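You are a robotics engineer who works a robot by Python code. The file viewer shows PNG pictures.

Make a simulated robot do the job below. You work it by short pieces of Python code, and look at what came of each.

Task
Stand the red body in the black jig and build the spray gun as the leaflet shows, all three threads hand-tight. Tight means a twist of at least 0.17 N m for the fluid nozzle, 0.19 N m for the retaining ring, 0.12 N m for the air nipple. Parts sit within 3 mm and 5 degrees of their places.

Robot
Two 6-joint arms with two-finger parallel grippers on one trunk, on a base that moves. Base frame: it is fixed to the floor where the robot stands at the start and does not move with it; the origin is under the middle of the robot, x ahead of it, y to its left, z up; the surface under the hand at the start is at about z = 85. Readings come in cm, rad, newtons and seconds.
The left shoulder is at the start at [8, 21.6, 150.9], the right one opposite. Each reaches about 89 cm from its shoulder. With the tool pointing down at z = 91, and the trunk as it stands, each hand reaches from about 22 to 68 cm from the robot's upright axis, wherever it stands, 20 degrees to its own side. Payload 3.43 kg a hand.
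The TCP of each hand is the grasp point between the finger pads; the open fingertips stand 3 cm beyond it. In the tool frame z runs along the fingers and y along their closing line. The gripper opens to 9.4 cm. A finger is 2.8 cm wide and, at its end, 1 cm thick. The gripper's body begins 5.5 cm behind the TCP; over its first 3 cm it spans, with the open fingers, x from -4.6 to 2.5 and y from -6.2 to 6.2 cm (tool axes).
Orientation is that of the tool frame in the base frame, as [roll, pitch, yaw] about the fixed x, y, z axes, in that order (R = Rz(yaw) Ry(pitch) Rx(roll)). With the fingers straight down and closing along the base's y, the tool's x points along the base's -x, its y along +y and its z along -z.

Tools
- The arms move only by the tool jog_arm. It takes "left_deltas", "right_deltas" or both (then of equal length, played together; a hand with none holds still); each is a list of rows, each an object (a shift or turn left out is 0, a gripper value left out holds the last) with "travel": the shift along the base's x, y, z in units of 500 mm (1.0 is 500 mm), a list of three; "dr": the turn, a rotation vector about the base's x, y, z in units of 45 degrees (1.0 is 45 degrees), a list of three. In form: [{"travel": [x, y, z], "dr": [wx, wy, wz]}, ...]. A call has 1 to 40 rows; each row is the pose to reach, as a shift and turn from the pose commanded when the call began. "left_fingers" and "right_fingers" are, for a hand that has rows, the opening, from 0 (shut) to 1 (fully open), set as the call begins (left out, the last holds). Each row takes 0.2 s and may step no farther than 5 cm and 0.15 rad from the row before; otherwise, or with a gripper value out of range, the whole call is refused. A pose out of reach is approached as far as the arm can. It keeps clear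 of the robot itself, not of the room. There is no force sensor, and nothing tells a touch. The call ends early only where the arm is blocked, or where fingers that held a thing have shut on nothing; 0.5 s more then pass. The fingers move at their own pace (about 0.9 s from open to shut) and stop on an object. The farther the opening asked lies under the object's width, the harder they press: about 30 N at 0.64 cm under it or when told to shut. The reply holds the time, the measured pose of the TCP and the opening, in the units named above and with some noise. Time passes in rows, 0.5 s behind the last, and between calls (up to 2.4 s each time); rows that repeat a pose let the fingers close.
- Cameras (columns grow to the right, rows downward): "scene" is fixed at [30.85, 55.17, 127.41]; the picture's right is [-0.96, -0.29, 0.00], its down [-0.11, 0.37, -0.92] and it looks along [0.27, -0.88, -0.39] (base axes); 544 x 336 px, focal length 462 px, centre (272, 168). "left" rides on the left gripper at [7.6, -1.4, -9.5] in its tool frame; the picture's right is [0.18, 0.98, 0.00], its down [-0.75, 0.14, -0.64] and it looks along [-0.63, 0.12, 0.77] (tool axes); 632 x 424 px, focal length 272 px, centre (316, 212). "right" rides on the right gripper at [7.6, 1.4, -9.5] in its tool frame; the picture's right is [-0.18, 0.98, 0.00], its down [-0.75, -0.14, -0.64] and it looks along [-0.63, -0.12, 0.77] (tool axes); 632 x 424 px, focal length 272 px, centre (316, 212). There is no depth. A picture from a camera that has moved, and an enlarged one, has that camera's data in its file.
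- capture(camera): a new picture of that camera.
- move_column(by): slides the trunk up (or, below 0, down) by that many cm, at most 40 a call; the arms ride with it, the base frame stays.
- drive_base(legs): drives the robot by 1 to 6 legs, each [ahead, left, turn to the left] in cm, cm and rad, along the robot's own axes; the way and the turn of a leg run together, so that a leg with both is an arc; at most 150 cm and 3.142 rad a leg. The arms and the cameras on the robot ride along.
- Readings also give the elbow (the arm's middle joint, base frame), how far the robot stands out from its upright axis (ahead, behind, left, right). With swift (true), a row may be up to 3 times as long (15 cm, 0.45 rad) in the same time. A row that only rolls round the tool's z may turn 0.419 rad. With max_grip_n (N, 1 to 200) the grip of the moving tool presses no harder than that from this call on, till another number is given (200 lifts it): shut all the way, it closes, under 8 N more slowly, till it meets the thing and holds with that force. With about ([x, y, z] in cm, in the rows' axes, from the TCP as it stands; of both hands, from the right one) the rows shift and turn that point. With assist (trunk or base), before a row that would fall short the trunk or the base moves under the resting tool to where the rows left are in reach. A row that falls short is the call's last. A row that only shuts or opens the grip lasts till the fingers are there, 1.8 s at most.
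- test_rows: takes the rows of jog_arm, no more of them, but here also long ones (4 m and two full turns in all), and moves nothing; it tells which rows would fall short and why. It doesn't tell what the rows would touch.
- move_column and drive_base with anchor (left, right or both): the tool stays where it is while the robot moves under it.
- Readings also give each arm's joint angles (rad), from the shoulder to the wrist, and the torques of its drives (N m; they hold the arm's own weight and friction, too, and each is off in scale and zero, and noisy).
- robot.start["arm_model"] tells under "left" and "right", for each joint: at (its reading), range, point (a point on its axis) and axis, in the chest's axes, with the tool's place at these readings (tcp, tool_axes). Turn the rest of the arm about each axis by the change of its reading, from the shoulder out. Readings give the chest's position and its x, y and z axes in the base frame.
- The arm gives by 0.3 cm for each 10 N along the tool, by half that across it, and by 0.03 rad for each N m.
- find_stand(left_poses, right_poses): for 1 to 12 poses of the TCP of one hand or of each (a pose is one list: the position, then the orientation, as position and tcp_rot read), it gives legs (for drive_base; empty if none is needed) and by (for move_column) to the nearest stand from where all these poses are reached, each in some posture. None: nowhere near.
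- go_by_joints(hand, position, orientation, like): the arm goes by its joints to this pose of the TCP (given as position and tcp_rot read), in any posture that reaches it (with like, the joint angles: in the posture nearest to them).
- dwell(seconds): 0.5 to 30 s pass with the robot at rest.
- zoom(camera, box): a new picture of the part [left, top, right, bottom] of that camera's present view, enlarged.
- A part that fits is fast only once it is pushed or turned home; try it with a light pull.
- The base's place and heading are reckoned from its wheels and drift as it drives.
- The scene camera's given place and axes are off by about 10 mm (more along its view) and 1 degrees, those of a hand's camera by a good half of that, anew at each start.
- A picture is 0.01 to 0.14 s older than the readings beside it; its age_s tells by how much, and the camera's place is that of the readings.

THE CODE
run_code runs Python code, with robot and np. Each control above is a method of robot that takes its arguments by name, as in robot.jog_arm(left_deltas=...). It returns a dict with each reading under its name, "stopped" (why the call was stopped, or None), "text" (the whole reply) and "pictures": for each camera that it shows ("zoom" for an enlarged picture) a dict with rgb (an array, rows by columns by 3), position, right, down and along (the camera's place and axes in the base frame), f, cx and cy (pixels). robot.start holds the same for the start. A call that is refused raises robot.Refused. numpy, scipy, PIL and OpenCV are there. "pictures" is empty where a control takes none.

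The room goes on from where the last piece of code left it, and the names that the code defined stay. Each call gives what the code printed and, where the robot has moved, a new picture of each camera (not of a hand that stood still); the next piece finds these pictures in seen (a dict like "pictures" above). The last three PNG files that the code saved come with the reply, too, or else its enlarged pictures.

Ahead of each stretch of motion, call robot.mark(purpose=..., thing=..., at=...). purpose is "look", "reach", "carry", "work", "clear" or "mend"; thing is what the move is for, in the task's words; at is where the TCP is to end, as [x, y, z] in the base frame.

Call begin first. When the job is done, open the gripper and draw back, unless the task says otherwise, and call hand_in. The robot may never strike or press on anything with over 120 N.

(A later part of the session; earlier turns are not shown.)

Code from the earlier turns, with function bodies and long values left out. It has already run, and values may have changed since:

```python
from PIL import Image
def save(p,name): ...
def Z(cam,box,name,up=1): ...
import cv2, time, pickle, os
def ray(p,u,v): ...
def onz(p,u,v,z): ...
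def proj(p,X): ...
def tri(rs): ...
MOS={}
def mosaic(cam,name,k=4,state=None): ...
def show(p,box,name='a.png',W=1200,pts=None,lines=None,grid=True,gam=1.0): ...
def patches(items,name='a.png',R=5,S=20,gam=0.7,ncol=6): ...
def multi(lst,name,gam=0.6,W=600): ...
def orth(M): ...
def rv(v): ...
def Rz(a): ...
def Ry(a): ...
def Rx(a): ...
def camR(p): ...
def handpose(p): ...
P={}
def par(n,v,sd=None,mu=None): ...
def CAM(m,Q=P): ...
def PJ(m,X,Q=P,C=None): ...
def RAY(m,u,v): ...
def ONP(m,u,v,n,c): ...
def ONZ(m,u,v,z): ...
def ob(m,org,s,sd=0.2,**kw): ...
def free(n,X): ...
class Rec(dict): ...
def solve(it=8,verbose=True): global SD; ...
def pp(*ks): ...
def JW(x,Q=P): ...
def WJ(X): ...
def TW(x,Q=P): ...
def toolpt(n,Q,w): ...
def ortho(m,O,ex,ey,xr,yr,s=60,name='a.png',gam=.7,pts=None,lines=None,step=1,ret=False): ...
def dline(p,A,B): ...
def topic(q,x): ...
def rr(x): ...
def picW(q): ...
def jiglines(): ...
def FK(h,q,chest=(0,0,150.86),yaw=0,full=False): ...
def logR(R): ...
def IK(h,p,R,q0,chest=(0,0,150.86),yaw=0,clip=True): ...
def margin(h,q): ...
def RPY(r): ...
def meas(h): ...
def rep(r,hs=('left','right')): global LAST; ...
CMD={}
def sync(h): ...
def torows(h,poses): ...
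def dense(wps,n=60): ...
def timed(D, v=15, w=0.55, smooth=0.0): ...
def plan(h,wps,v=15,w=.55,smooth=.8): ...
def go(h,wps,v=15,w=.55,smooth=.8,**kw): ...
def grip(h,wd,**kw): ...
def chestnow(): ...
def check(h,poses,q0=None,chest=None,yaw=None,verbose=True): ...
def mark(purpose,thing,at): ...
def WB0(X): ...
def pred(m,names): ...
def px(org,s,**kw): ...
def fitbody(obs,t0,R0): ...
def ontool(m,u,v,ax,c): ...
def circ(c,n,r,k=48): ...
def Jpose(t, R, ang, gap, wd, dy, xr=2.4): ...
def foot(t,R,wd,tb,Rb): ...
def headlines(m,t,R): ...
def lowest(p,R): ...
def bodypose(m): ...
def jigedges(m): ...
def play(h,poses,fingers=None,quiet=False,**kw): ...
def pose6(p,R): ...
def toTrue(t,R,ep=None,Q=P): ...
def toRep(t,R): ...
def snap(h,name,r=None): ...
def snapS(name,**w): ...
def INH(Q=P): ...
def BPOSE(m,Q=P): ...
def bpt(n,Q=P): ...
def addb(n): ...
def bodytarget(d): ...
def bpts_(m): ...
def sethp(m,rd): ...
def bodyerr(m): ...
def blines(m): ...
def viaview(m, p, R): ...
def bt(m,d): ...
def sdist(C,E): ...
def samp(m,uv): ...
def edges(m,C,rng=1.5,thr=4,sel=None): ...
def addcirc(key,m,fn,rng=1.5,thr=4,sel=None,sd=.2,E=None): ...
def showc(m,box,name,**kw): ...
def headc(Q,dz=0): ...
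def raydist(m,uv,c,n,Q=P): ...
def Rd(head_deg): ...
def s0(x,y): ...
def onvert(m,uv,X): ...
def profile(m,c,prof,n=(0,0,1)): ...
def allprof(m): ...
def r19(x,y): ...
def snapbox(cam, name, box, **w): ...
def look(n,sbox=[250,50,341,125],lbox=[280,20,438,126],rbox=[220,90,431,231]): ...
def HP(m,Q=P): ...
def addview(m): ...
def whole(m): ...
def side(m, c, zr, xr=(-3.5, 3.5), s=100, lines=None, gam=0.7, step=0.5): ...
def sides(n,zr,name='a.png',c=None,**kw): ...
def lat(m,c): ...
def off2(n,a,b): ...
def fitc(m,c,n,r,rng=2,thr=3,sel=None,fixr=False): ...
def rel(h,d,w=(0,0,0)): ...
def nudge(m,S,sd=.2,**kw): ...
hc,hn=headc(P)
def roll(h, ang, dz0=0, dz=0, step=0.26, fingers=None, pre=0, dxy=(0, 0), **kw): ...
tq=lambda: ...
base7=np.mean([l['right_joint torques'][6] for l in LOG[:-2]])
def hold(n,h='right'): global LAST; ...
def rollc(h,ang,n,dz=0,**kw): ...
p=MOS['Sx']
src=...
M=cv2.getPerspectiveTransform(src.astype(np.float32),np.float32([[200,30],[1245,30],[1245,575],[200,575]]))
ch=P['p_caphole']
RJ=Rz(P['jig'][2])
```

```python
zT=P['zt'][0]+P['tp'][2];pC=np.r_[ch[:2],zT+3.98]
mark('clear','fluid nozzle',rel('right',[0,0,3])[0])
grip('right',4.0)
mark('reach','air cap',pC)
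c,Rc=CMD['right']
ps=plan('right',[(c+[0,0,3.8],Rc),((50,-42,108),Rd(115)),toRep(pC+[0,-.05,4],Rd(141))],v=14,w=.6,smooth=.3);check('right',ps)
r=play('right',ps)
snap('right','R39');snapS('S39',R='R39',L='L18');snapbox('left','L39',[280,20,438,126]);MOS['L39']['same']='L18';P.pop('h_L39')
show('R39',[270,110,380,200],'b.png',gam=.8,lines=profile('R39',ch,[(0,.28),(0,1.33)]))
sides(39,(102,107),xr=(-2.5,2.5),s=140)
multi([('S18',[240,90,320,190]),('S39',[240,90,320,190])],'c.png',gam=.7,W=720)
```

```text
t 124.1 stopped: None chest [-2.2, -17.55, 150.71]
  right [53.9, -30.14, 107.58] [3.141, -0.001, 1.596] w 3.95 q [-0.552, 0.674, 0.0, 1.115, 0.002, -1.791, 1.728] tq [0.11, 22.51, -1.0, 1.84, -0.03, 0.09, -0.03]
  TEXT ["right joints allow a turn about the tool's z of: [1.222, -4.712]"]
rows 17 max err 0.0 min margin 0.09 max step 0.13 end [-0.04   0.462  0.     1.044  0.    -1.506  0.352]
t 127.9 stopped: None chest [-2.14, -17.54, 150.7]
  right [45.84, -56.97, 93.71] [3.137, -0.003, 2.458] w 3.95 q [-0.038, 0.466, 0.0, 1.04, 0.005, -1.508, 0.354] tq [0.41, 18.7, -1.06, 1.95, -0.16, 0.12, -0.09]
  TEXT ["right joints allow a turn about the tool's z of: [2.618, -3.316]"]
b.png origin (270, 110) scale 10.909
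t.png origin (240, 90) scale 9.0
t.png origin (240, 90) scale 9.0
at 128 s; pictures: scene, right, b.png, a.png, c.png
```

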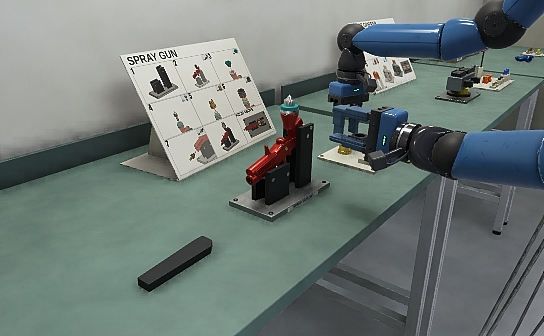

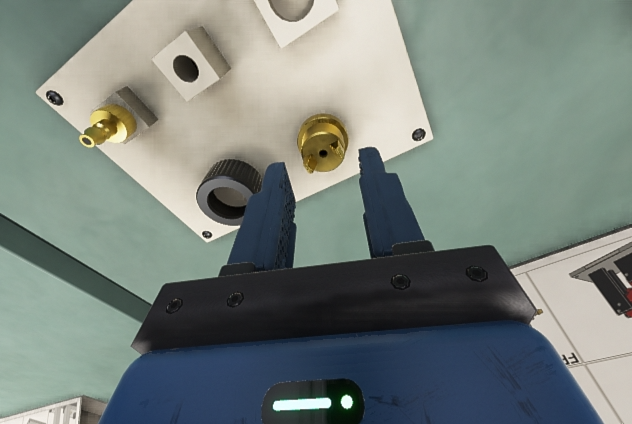

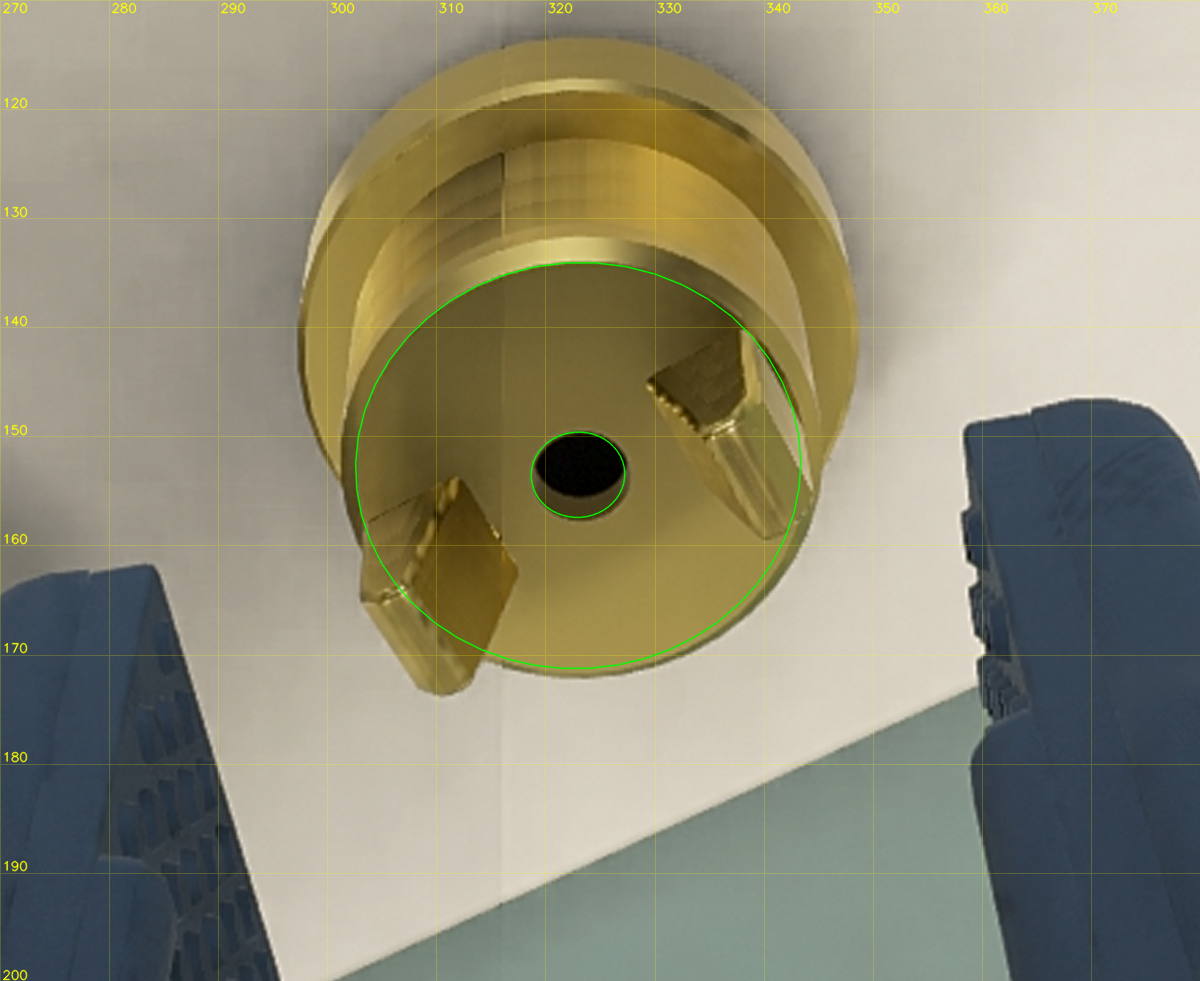

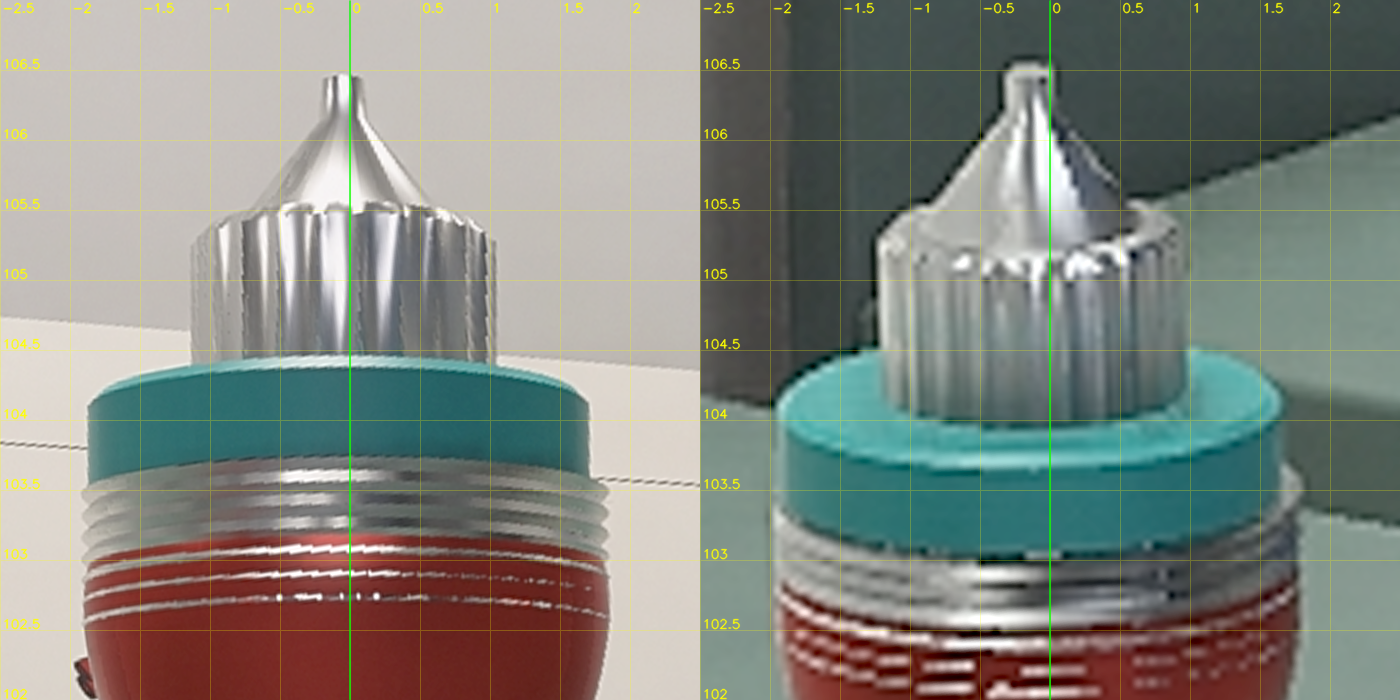

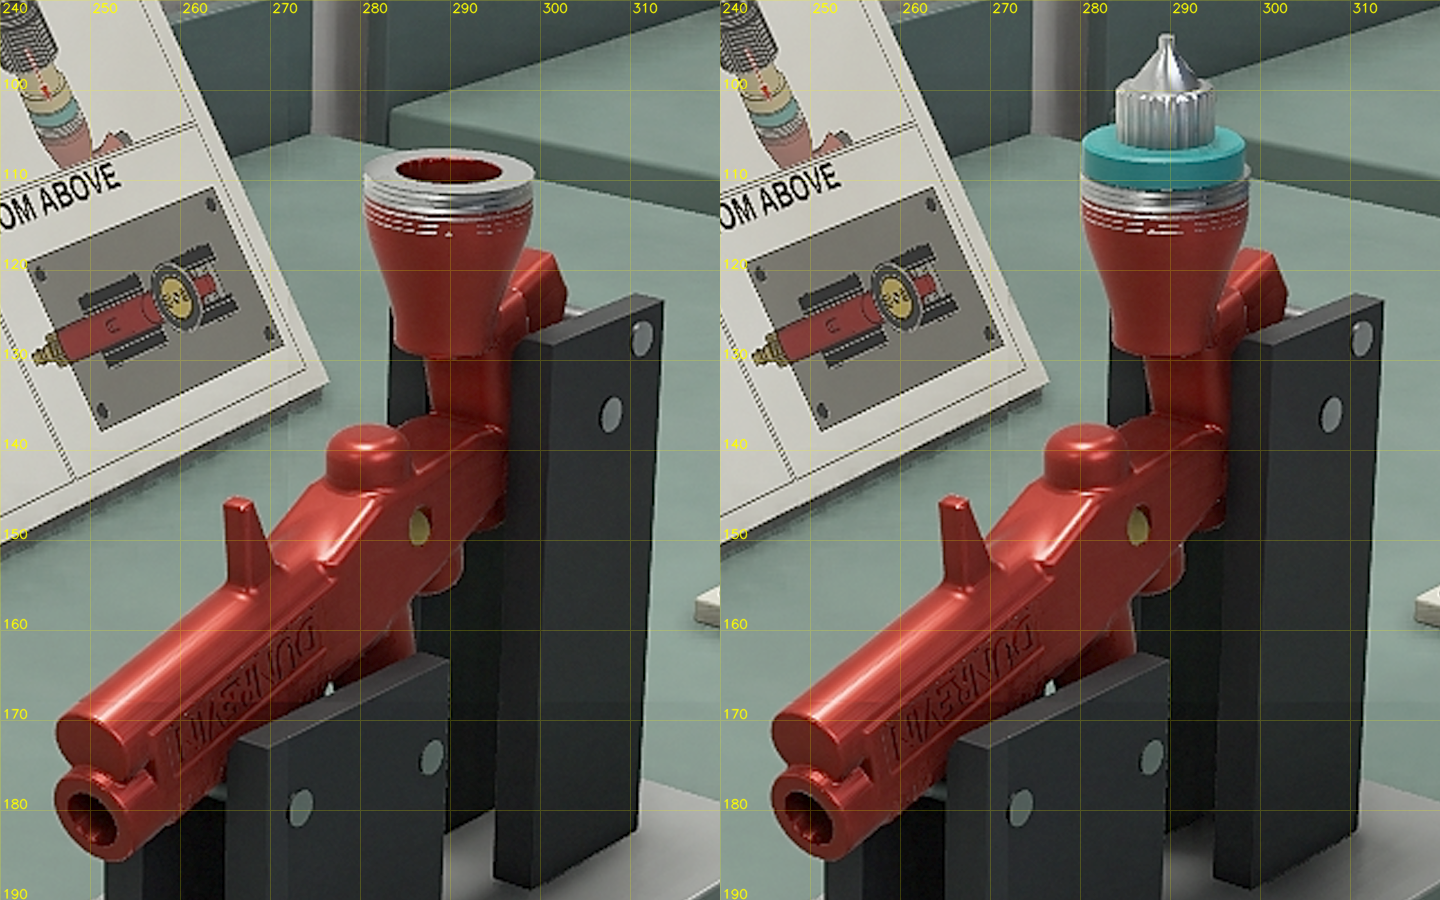

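```python
ob('R39',(270,110),10.909,caphole=(581,476));solve(verbose=False)
go('right',[viaview('R39',pC,Rd(141))],v=6)
grip('right',0,max_grip_n=15)
snap('right','R40')
oN=off2(39,-.045,-.13);cn=np.r_[hc[:2]+oN,104.17];print(cn)
mark('carry','air cap',cn+[0,0,3.98])
c,Rc=CMD['right']
ps=plan('right',[(c+[0,0,5],Rc),((50.5,-40,110),Rc),(toRep(cn+[-.08,-.06,3.98+2.9],Rc)[0],Rc)],v=14,smooth=.5);check('right',ps)
r=play('right',ps)
look(41);sides(41,(103.5,110.5),xr=(-2.7,2.7),s=130)
multi([(m,[280,135,370,225]) for m in['R40','R41']],'c.png',gam=.7,W=600)
```

```text
t 129.4 stopped: None chest [-2.16, -17.52, 150.7]
  right [45.51, -56.87, 89.86] [-3.14, 0.003, 2.466] w 3.95 q [-0.042, 0.494, 0.0, 0.866, -0.003, -1.356, 0.351] tq [0.43, 18.73, -0.6, 1.91, -0.05, 0.12, -0.13]
  TEXT ["right joints allow a turn about the tool's z of: [2.618, -3.316]"]
t 130.6 stopped: None chest [-2.18, -17.53, 150.7]
  right [45.56, -56.9, 89.91] [-3.14, 0.003, 2.465] w 2.78 q [-0.042, 0.496, 0.0, 0.862, -0.003, -1.356, 0.351] tq [-0.24, 17.99, -1.02, 1.95, -0.01, 0.05, -0.15]
  TEXT ["right joints allow a turn about the tool's z of: [2.618, -3.316]"]
[ 53.826 -30.26  104.17 ]
rows 17 max err 0.0 min margin 0.06 max step 0.1 end [-0.552  0.693  0.     1.193 -0.005 -1.888  0.859]
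t 134.3 stopped: None chest [-2.14, -17.52, 150.7]
  right [53.74, -30.2, 111.1] [-3.138, 0.003, 2.465] w 2.77 q [-0.553, 0.693, 0.0, 1.196, -0.005, -1.888, 0.86] tq [0.46, 21.94, -0.95, 2.61, -0.02, 0.2, -0.11]
  TEXT ["right joints allow a turn about the tool's z of: [2.094, -3.84]"]
t.png origin (280, 135) scale 6.667
t.png origin (280, 135) scale 6.667
at 134 s; pictures: scene, right, a.png, c.png
```

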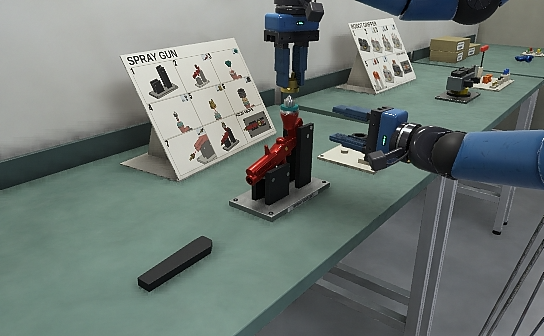

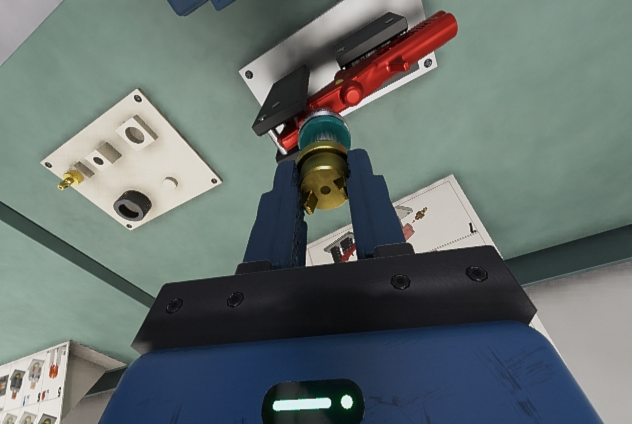

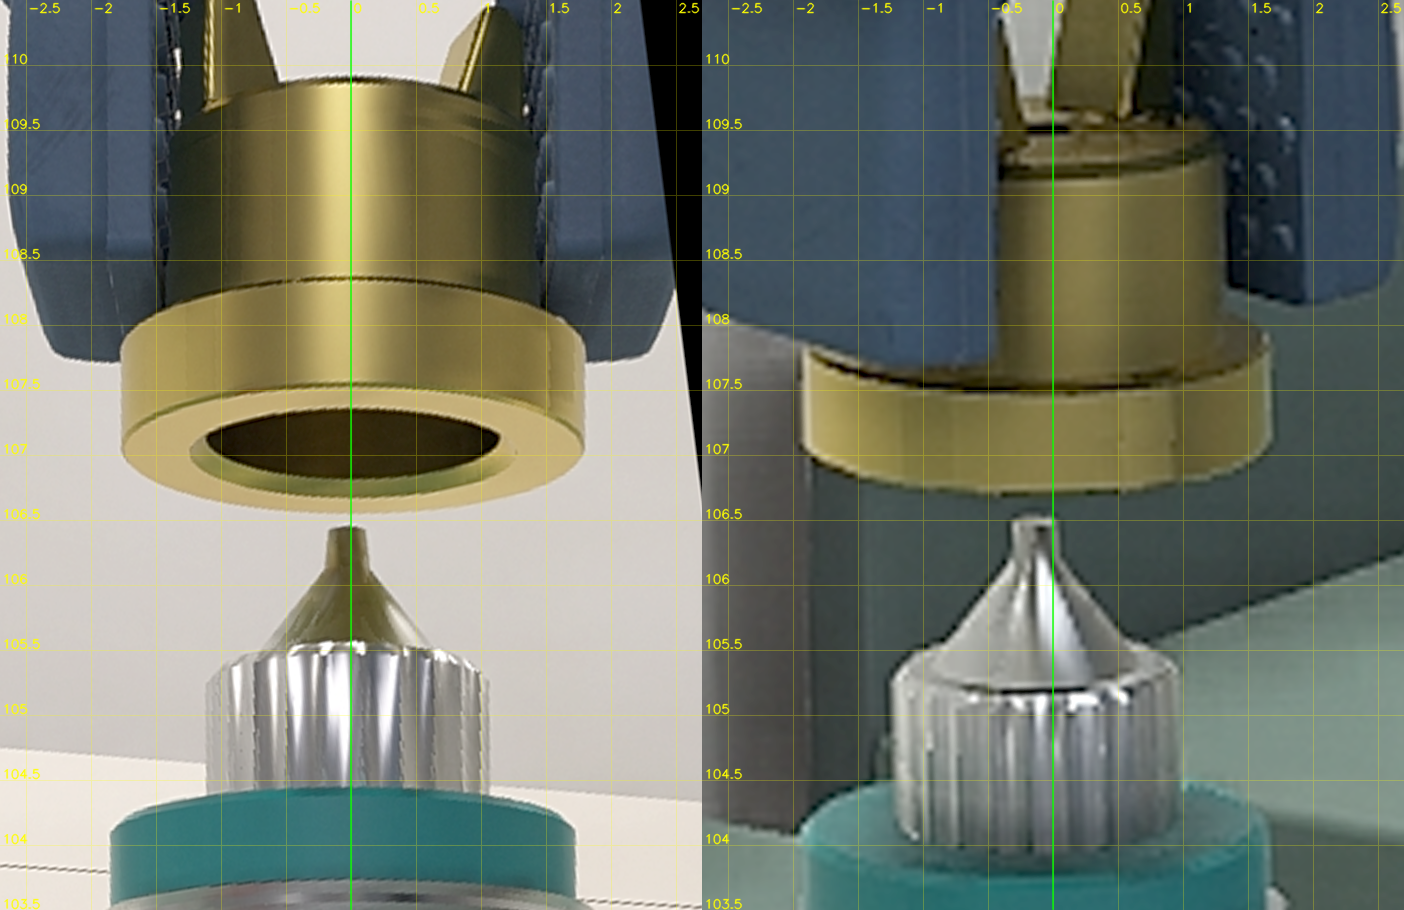

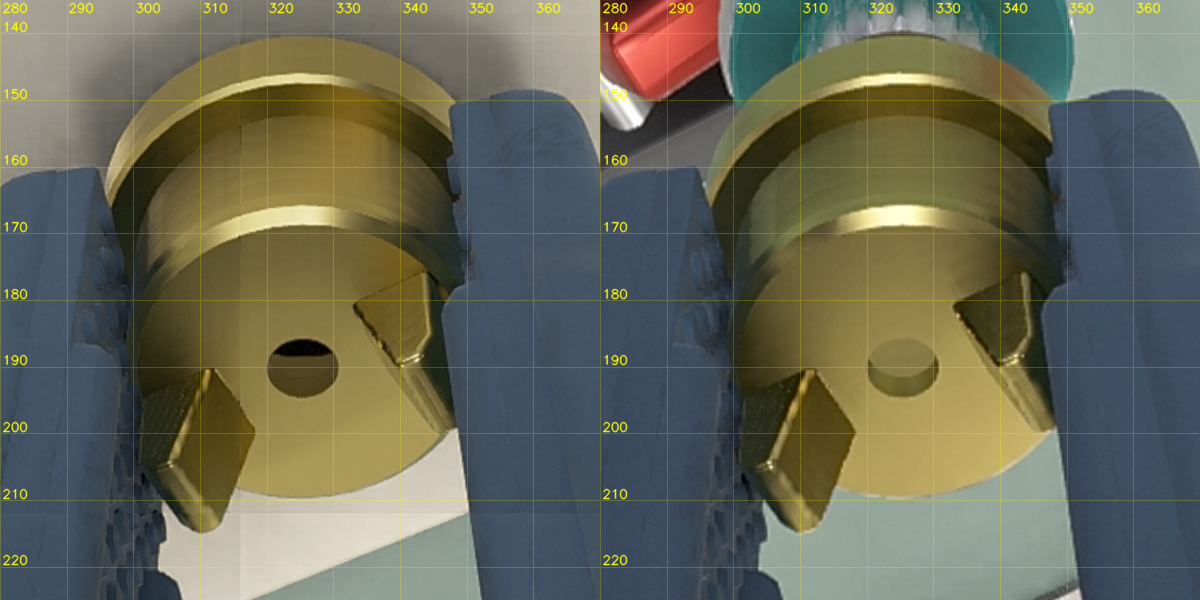

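```python
r=go('right',[rel('right',[0,.03,-2.98])],v=2.5)
look(42);sides(42,(102.5,108.5),xr=(-2.7,2.7),s=130)
def topview(m,z,name='b.png',R=2.6):
    RJ=Rz(P['jig'][2]);ortho(m,[cn[0],cn[1],z],RJ[:,0],RJ[:,1],(-R,R),(-R,R),s=150,name=name,step=.5)
topview('R42',104.17+2.43)
```

```text
t 136.2 stopped: None chest [-2.17, -17.53, 150.71]
  right [53.85, -29.99, 108.23] [-3.138, 0.002, 2.465] w 2.77 q [-0.553, 0.677, 0.0, 1.133, -0.003, -1.81, 0.86] tq [-0.11, 21.7, -0.93, 1.49, -0.2, 0.41, -0.04]
  TEXT ["right joints allow a turn about the tool's z of: [2.094, -3.84]"]
at 136 s; pictures: scene, right, a.png, b.png
```

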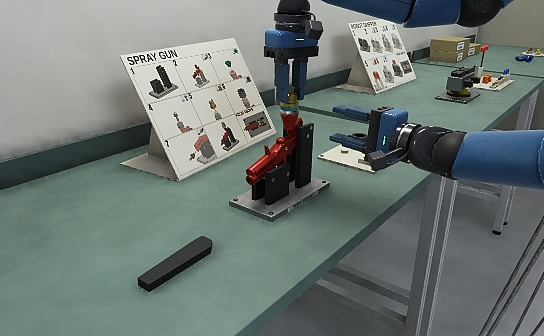

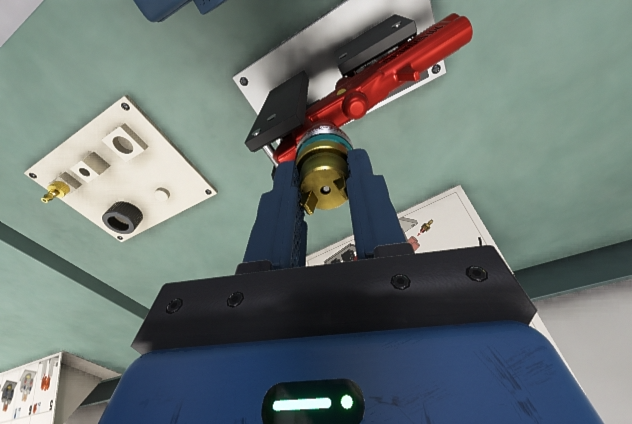

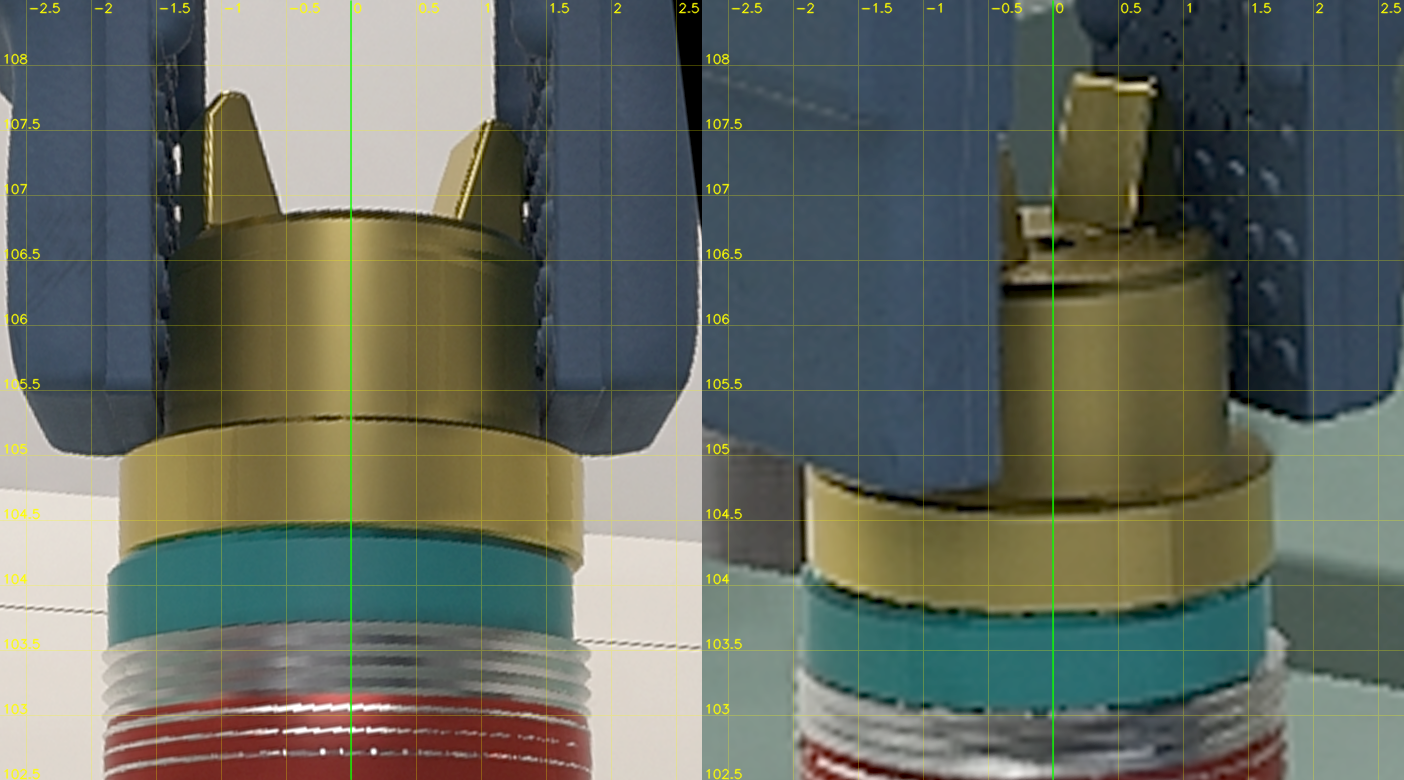

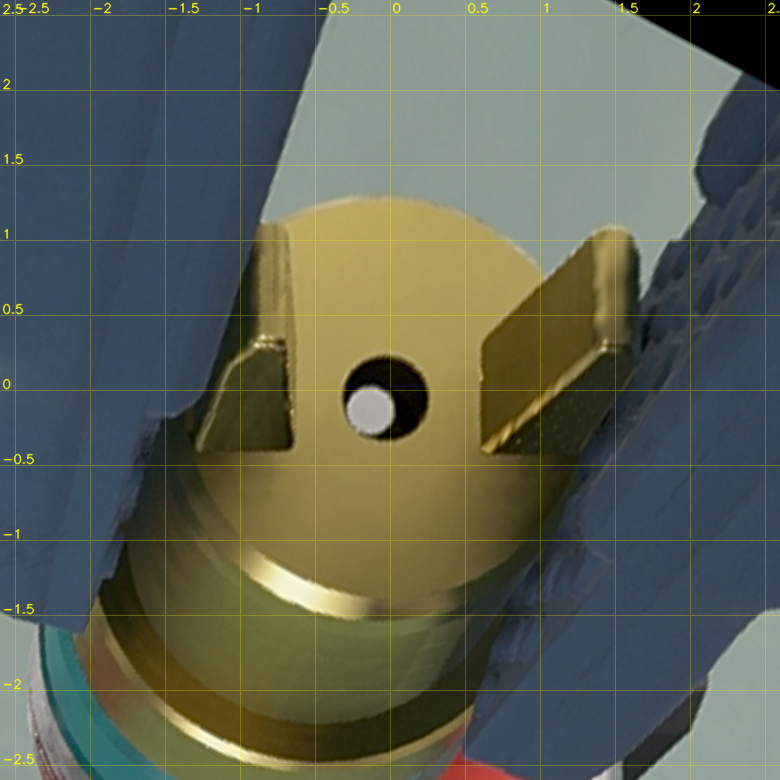

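```python
cR0=np.array([42.72,-64.7,88.33])
for m in('R25','R24'): cR0,rr_=fitc(m,cR0,[0,0,1],1.5,rng=4)
pR=np.r_[cR0[:2],zT+3.62]
mark('clear','air cap',rel('right',[0,0,3.5])[0])
grip('right',5.7)
mark('reach','retaining ring',pR)
c,Rc=CMD['right']
ps=plan('right',[(c+[0,0,4],Rc),((50,-42,109.5),Rd(175)),toRep(pR+[0,-.05,3.8],Rd(249))],v=15,w=.68,smooth=.3);check('right',ps)
r=play('right',ps)
snap('right','R43');snapbox('scene','S43',[250,70,341,126]);snapbox('left','L43',[280,20,438,126]);MOS['L43']['same']='L18';P.pop('h_L43')
c43,_=fitc('R43',cR0,[0,0,1],1.5,rng=4)
show('R43',[270,100,380,200],'b.png',gam=.8,lines=profile('R43',c43,[(0,_),(0,2.2),(zT-c43[2],2.3)]))
sides(43,(102.5,108.5),xr=(-2.7,2.7),s=130)
patches(pred('R43',['niptop','tspp','tspm','tsmp','tsmm']),'c.png',R=9,S=14,ncol=5)
```

```text
fitc R25 [ 42.816 -64.541  88.33 ] 1.519 90 0.13
fitc R24 [ 42.802 -64.544  88.33 ] 1.517 87 0.17
t 137.0 stopped: None chest [-2.13, -17.53, 150.7]
  right [53.83, -30.08, 108.21] [-3.138, 0.003, 2.465] w 5.69 q [-0.553, 0.677, 0.0, 1.129, -0.005, -1.806, 0.86] tq [-0.08, 21.51, -0.88, 2.31, -0.04, 0.08, -0.06]
  TEXT ["right joints allow a turn about the tool's z of: [2.094, -3.84]"]
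rows 18 max err 0.0 min margin 0.05 max step 0.18 end [ 0.116  0.48   0.     0.998  0.    -1.478 -1.689]
t 141.0 stopped: None chest [-2.15, -17.53, 150.7]
  right [42.94, -64.32, 93.16] [3.138, 0.002, -1.938] w 5.69 q [0.115, 0.483, 0.0, 0.991, 0.002, -1.48, -1.688] tq [-0.63, 18.46, -0.84, 2.57, -0.17, 0.14, -0.06]
  TEXT ["right joints allow a turn about the tool's z of: [4.538, -1.222]"]
fitc R43 [ 42.731 -64.523  88.33 ] 1.508 89 0.24
b.png origin (270, 100) scale 10.0
at 141 s; pictures: scene, right, b.png, a.png, c.png
```

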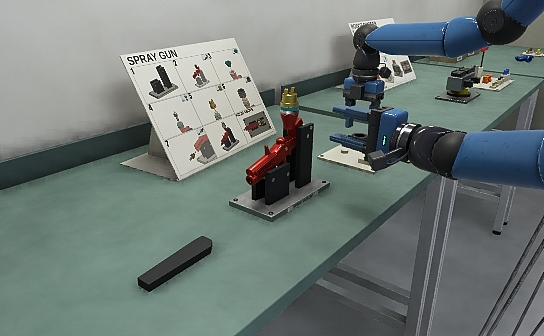

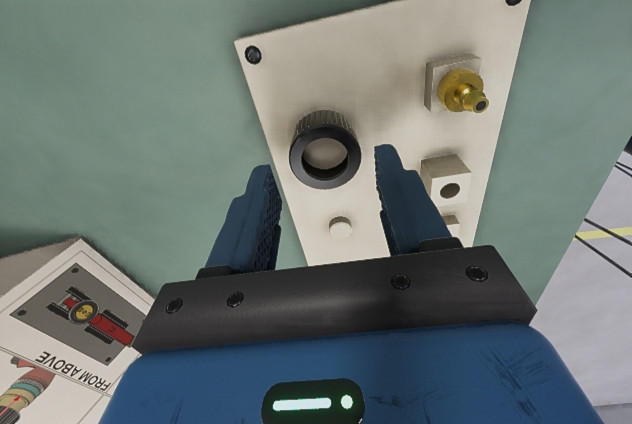

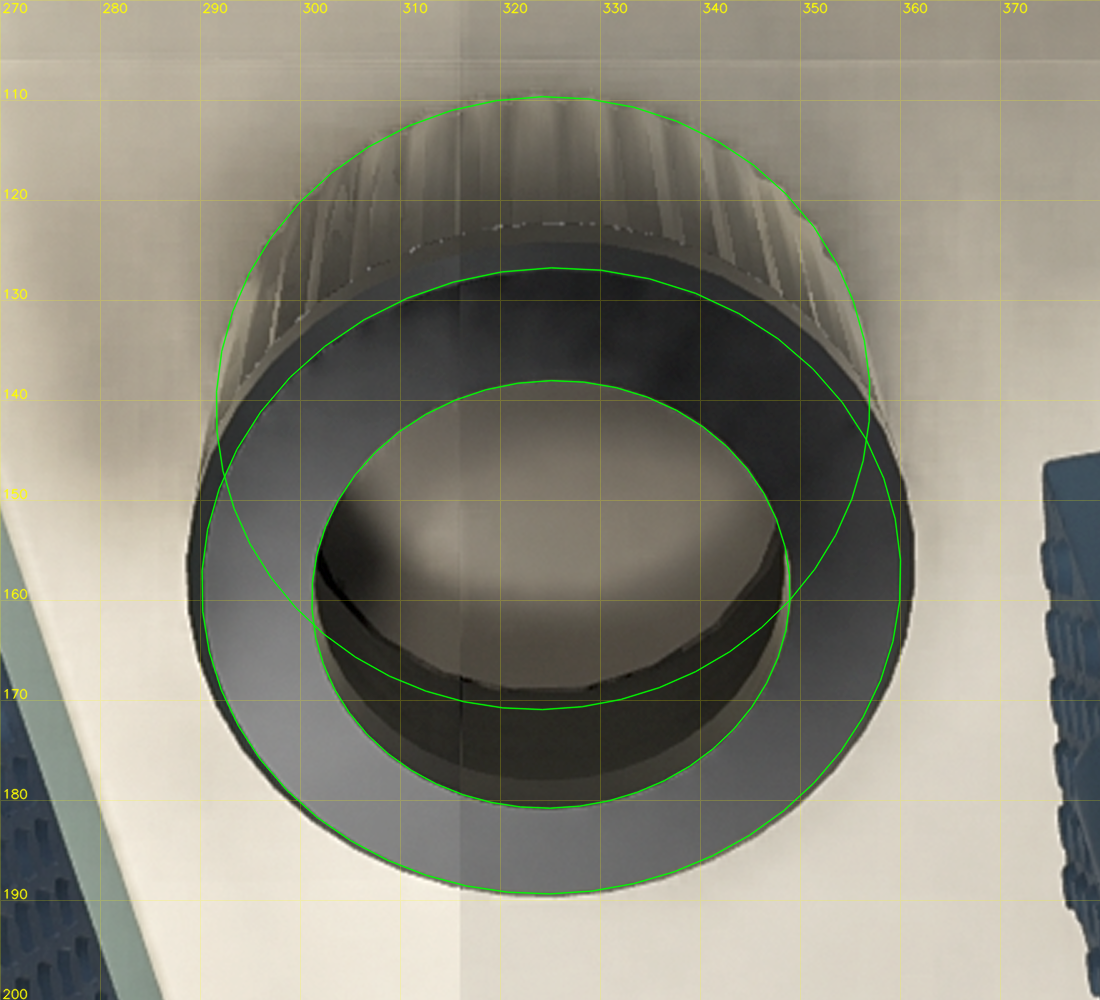

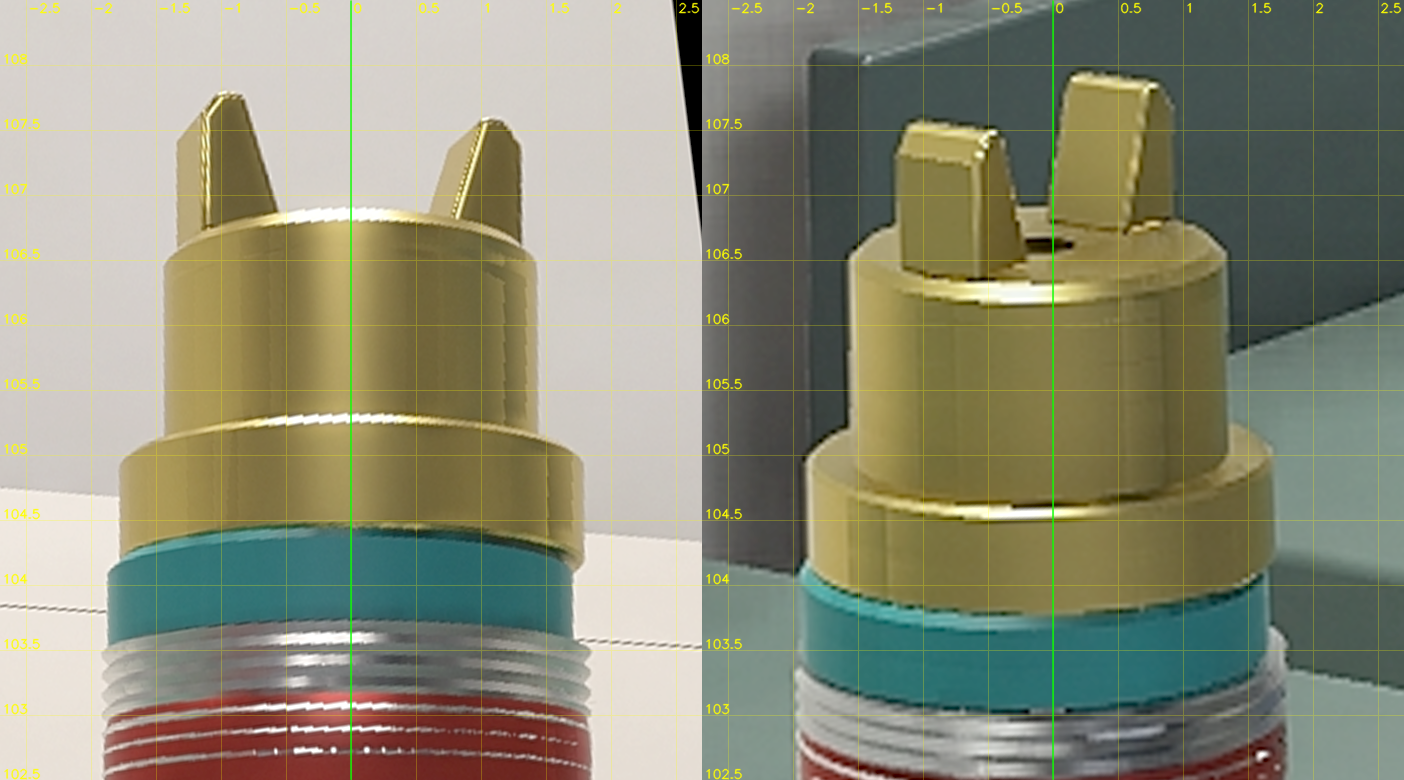

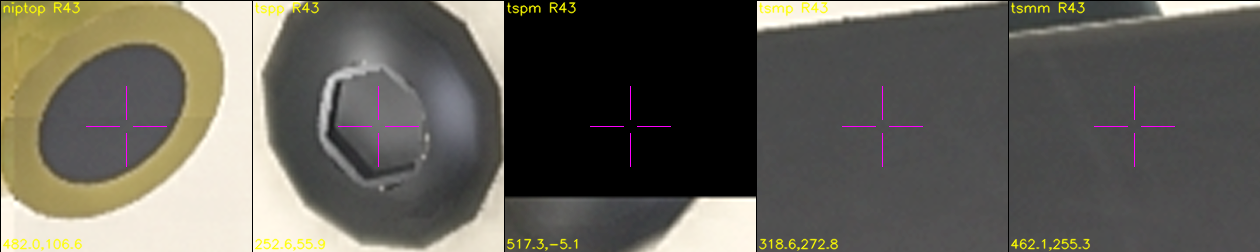

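```python
go('right',[viaview('R43',np.r_[c43[:2],pR[2]],Rd(249))],v=6)
snap('right','R44')
c44,_=fitc('R44',c43,[0,0,1],1.51,rng=4,fixr=True);t,R=HP('R44');print((c44-t)@R)
show('R44',[270,120,380,230],'b.png',gam=.8,lines=profile('R44',c44,[(0,_),(0,2.2),(zT-c43[2],2.3)]))
```

```text
t 142.6 stopped: None chest [-2.16, -17.54, 150.7]
  right [42.92, -64.35, 89.51] [3.141, -0.005, -1.941] w 5.69 q [0.113, 0.527, 0.0, 0.798, -0.005, -1.325, -1.682] tq [0.79, 18.53, -0.96, 1.34, -0.09, 0.25, -0.13]
  TEXT ["right joints allow a turn about the tool's z of: [4.712, -1.222]"]
fitc R44 [ 42.719 -64.499  88.33 ] 1.51 90 0.21
[0.009 0.135 1.035]
b.png origin (270, 120) scale 9.091
at 143 s; pictures: scene, right, b.png
```

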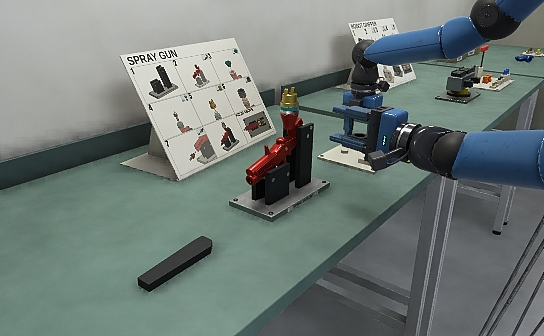

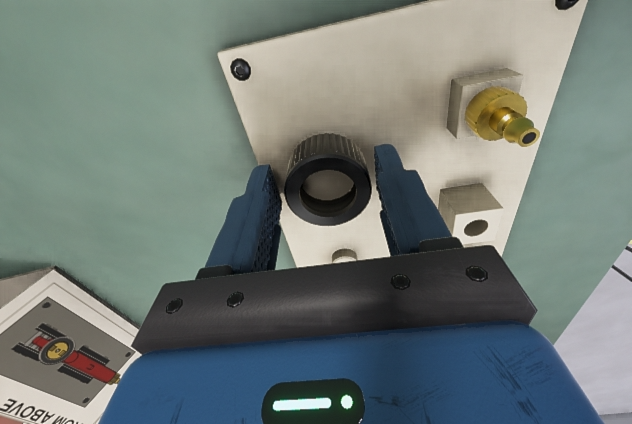

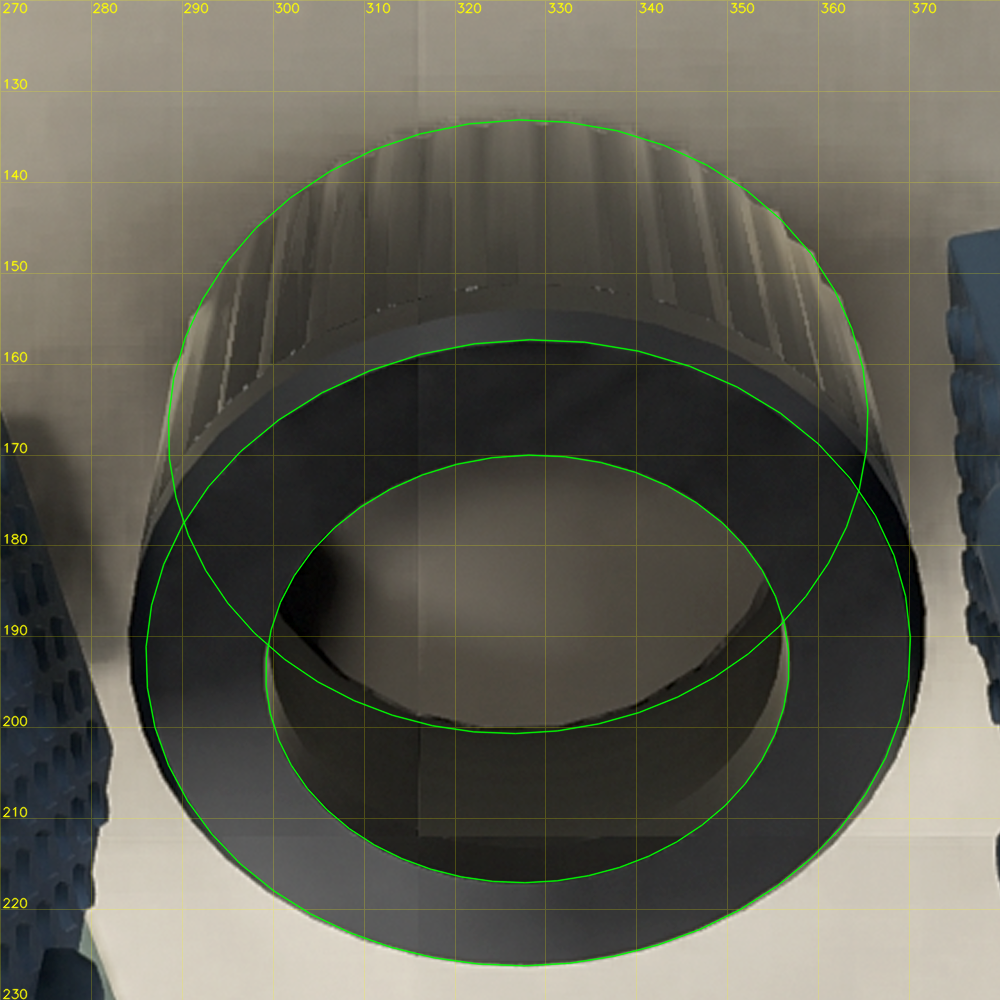

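```python
grip('right',0,max_grip_n=18)
oH=off2(43,-.02,-.11);cn=np.r_[hc[:2]+oH,104.17]
mark('carry','retaining ring',[cn[0],cn[1],107])
c,Rc=CMD['right']
ps=plan('right',[(c+[0,0,4],Rc),((49,-55,103),Rd(285)),((53.6,-39,111.8),Rd(328)),toRep(np.array([cn[0]-.03,cn[1]-.04,112.0]),Rd(352))],v=14,w=.66,smooth=.4);check('right',ps)
r=play('right',ps)
look(45,lbox=[290,10,448,116]);sides(45,(103,111.5),xr=(-3.2,3.2),s=110)
t,R=HP('R45');c45,_=fitc('R45',t+R@[0,0,1.04],[0,0,1],1.51,rng=3,fixr=True);print((c45-t)@R,c45-cn)
```

```text
t 143.8 stopped: None chest [-2.16, -17.54, 150.7]
  right [42.94, -64.37, 89.47] [-3.141, -0.005, -1.932] w 4.56 q [0.113, 0.531, 0.0, 0.792, -0.005, -1.321, -1.689] tq [0.09, 19.05, -0.75, 1.94, -0.06, 0.11, -0.12]
  TEXT ["right joints allow a turn about the tool's z of: [4.712, -1.222]"]
rows 20 max err 0.0 min margin 0.07 max step 0.1 end [-0.551  0.699  0.     1.212  0.    -1.912 -2.82 ]
t 148.3 stopped: None chest [-2.14, -17.56, 150.7]
  right [54.08, -30.13, 111.93] [3.141, -0.001, -0.142] w 4.55 q [-0.553, 0.702, 0.0, 1.204, -0.002, -1.906, -2.815] tq [0.16, 22.87, -0.88, 2.31, -0.18, -0.01, -0.04]
  TEXT ["right joints allow a turn about the tool's z of: [5.76, -0.175]"]
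fitc R45 [ 53.92  -30.301 110.89 ] 1.51 86 0.26
[-0.04  -0.012  1.04 ] [ 0.11  -0.022  6.72 ]
at 148 s; pictures: scene, right, a.png
```

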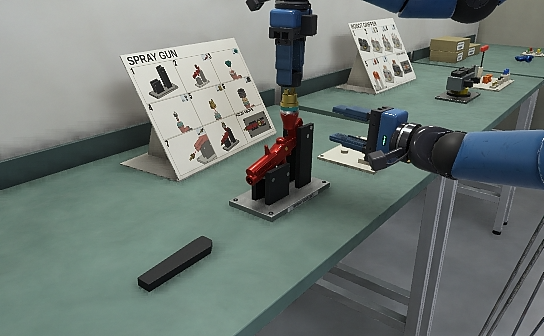

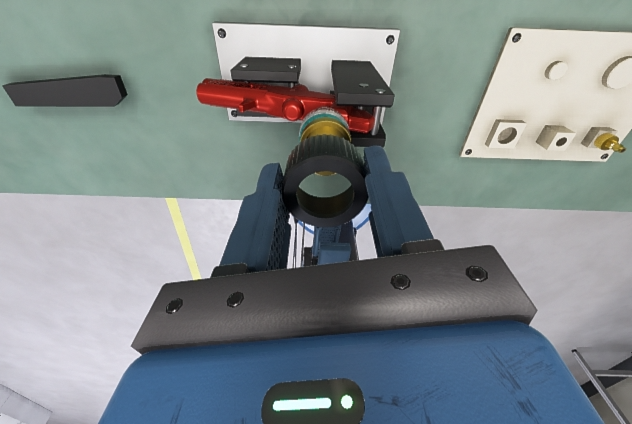

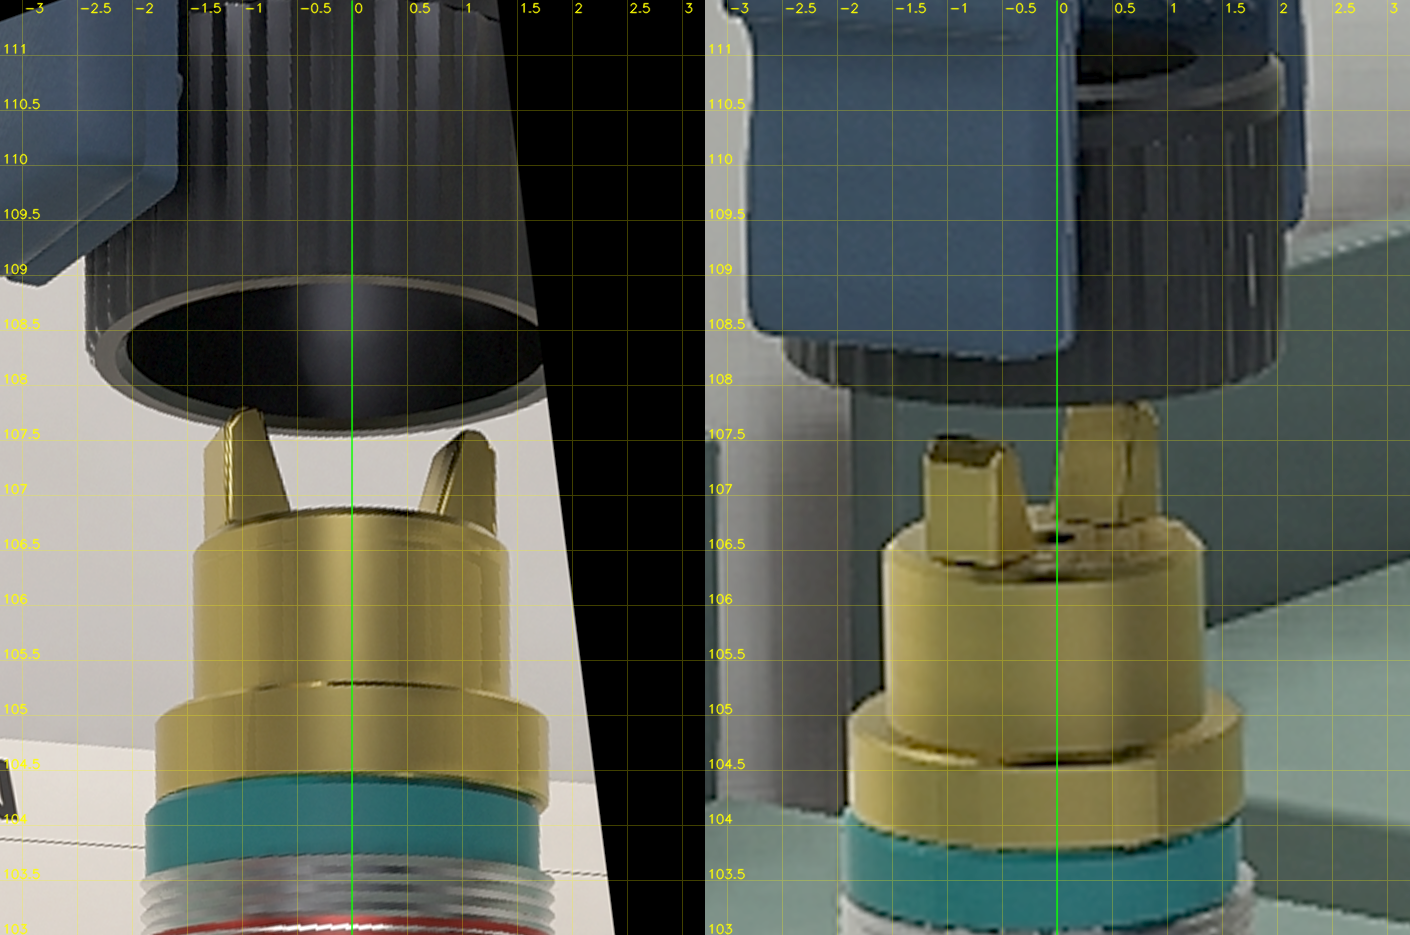

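```python
o=off2(45,-.11,-.105);print(o)
r=go('right',[rel('right',[-o[0]*.85,-o[1]*.85,-1.2]),rel('right',[-o[0]*.85,-o[1]*.85,-3.15])],v=3,smooth=.2)
LB=[285,28,443,134]
look(46,lbox=LB);sides(46,(102.5,108.5),xr=(-3,3),s=120)
```

```text
[0.091 0.068]
t 150.1 stopped: None chest [-2.15, -17.52, 150.7]
  right [54.01, -30.14, 108.93] [3.14, -0.001, -0.144] w 4.55 q [-0.55, 0.679, 0.0, 1.148, -0.002, -1.827, -2.817] tq [0.31, 22.9, -1.15, 2.36, -0.1, 0.13, -0.13]
  TEXT ["right joints allow a turn about the tool's z of: [5.76, -0.175]"]
at 150 s; pictures: scene, right, a.png
```

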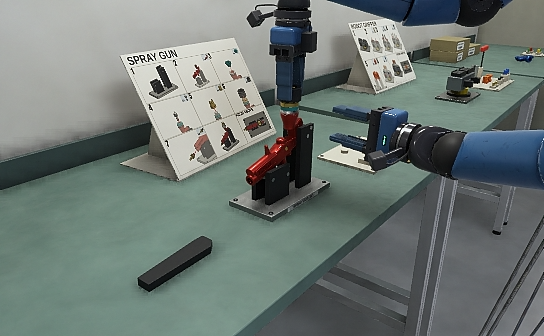

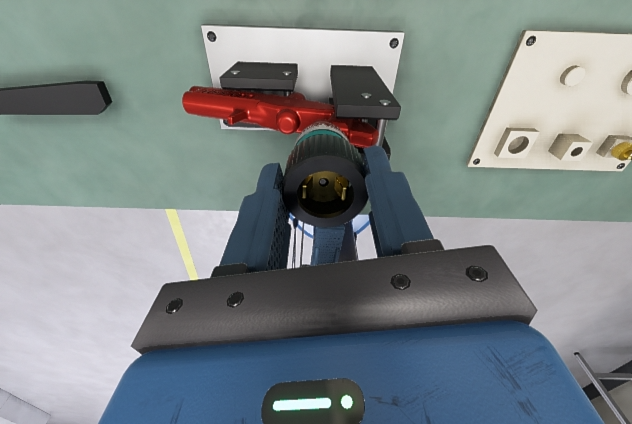

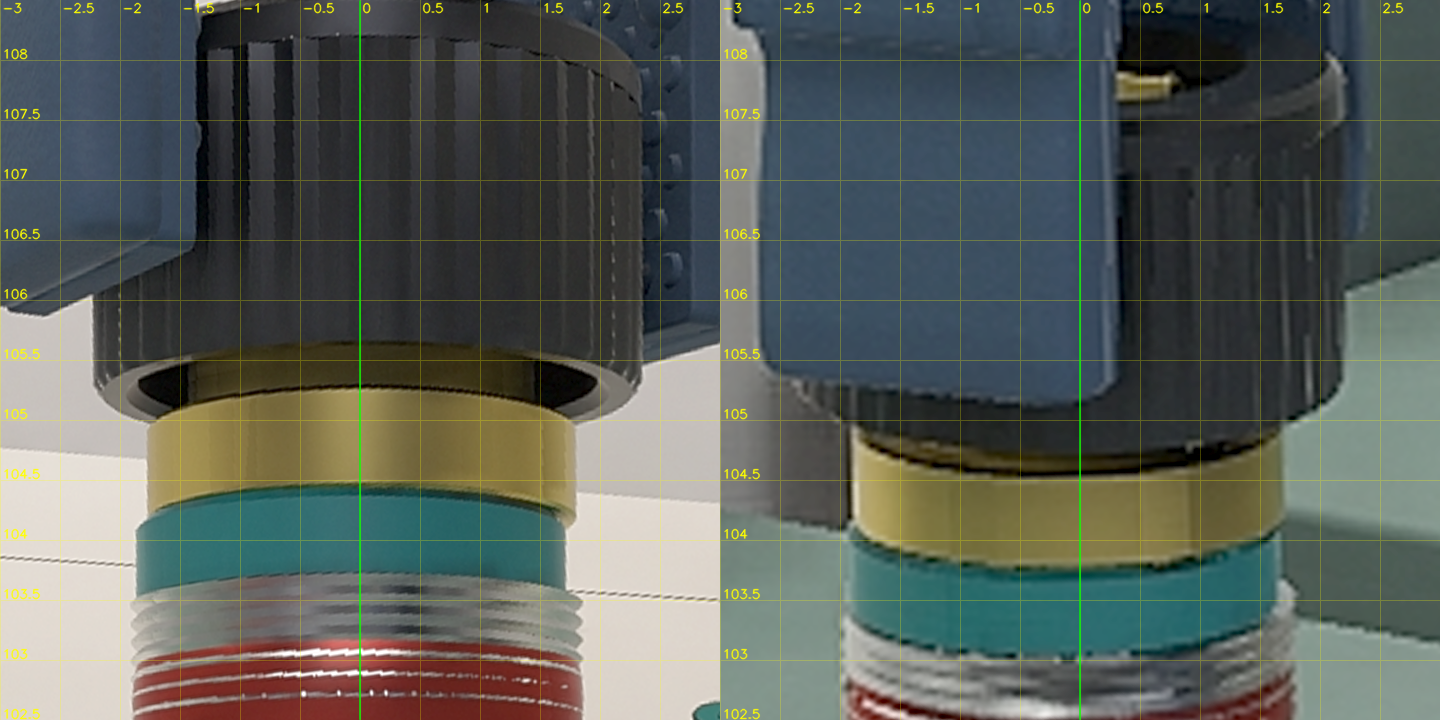

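```python
r=go('right',[rel('right',[.01,.06,-.25]),rel('right',[.01,.06,-2.05])],v=1.8,smooth=.1)
look(47,lbox=LB);sides(47,(102.,108),xr=(-3,3),s=120)
```

```text
t 152.2 stopped: None chest [-2.15, -17.52, 150.7]
  right [53.93, -29.99, 106.81] [-3.14, 0.001, -0.144] w 4.54 q [-0.552, 0.67, 0.0, 1.098, 0.002, -1.768, -2.815] tq [0.5, 23.42, -0.8, 2.61, -0.22, 0.27, -0.06]
  TEXT ["right joints allow a turn about the tool's z of: [5.76, -0.175]"]
at 152 s; pictures: scene, right, a.png
```

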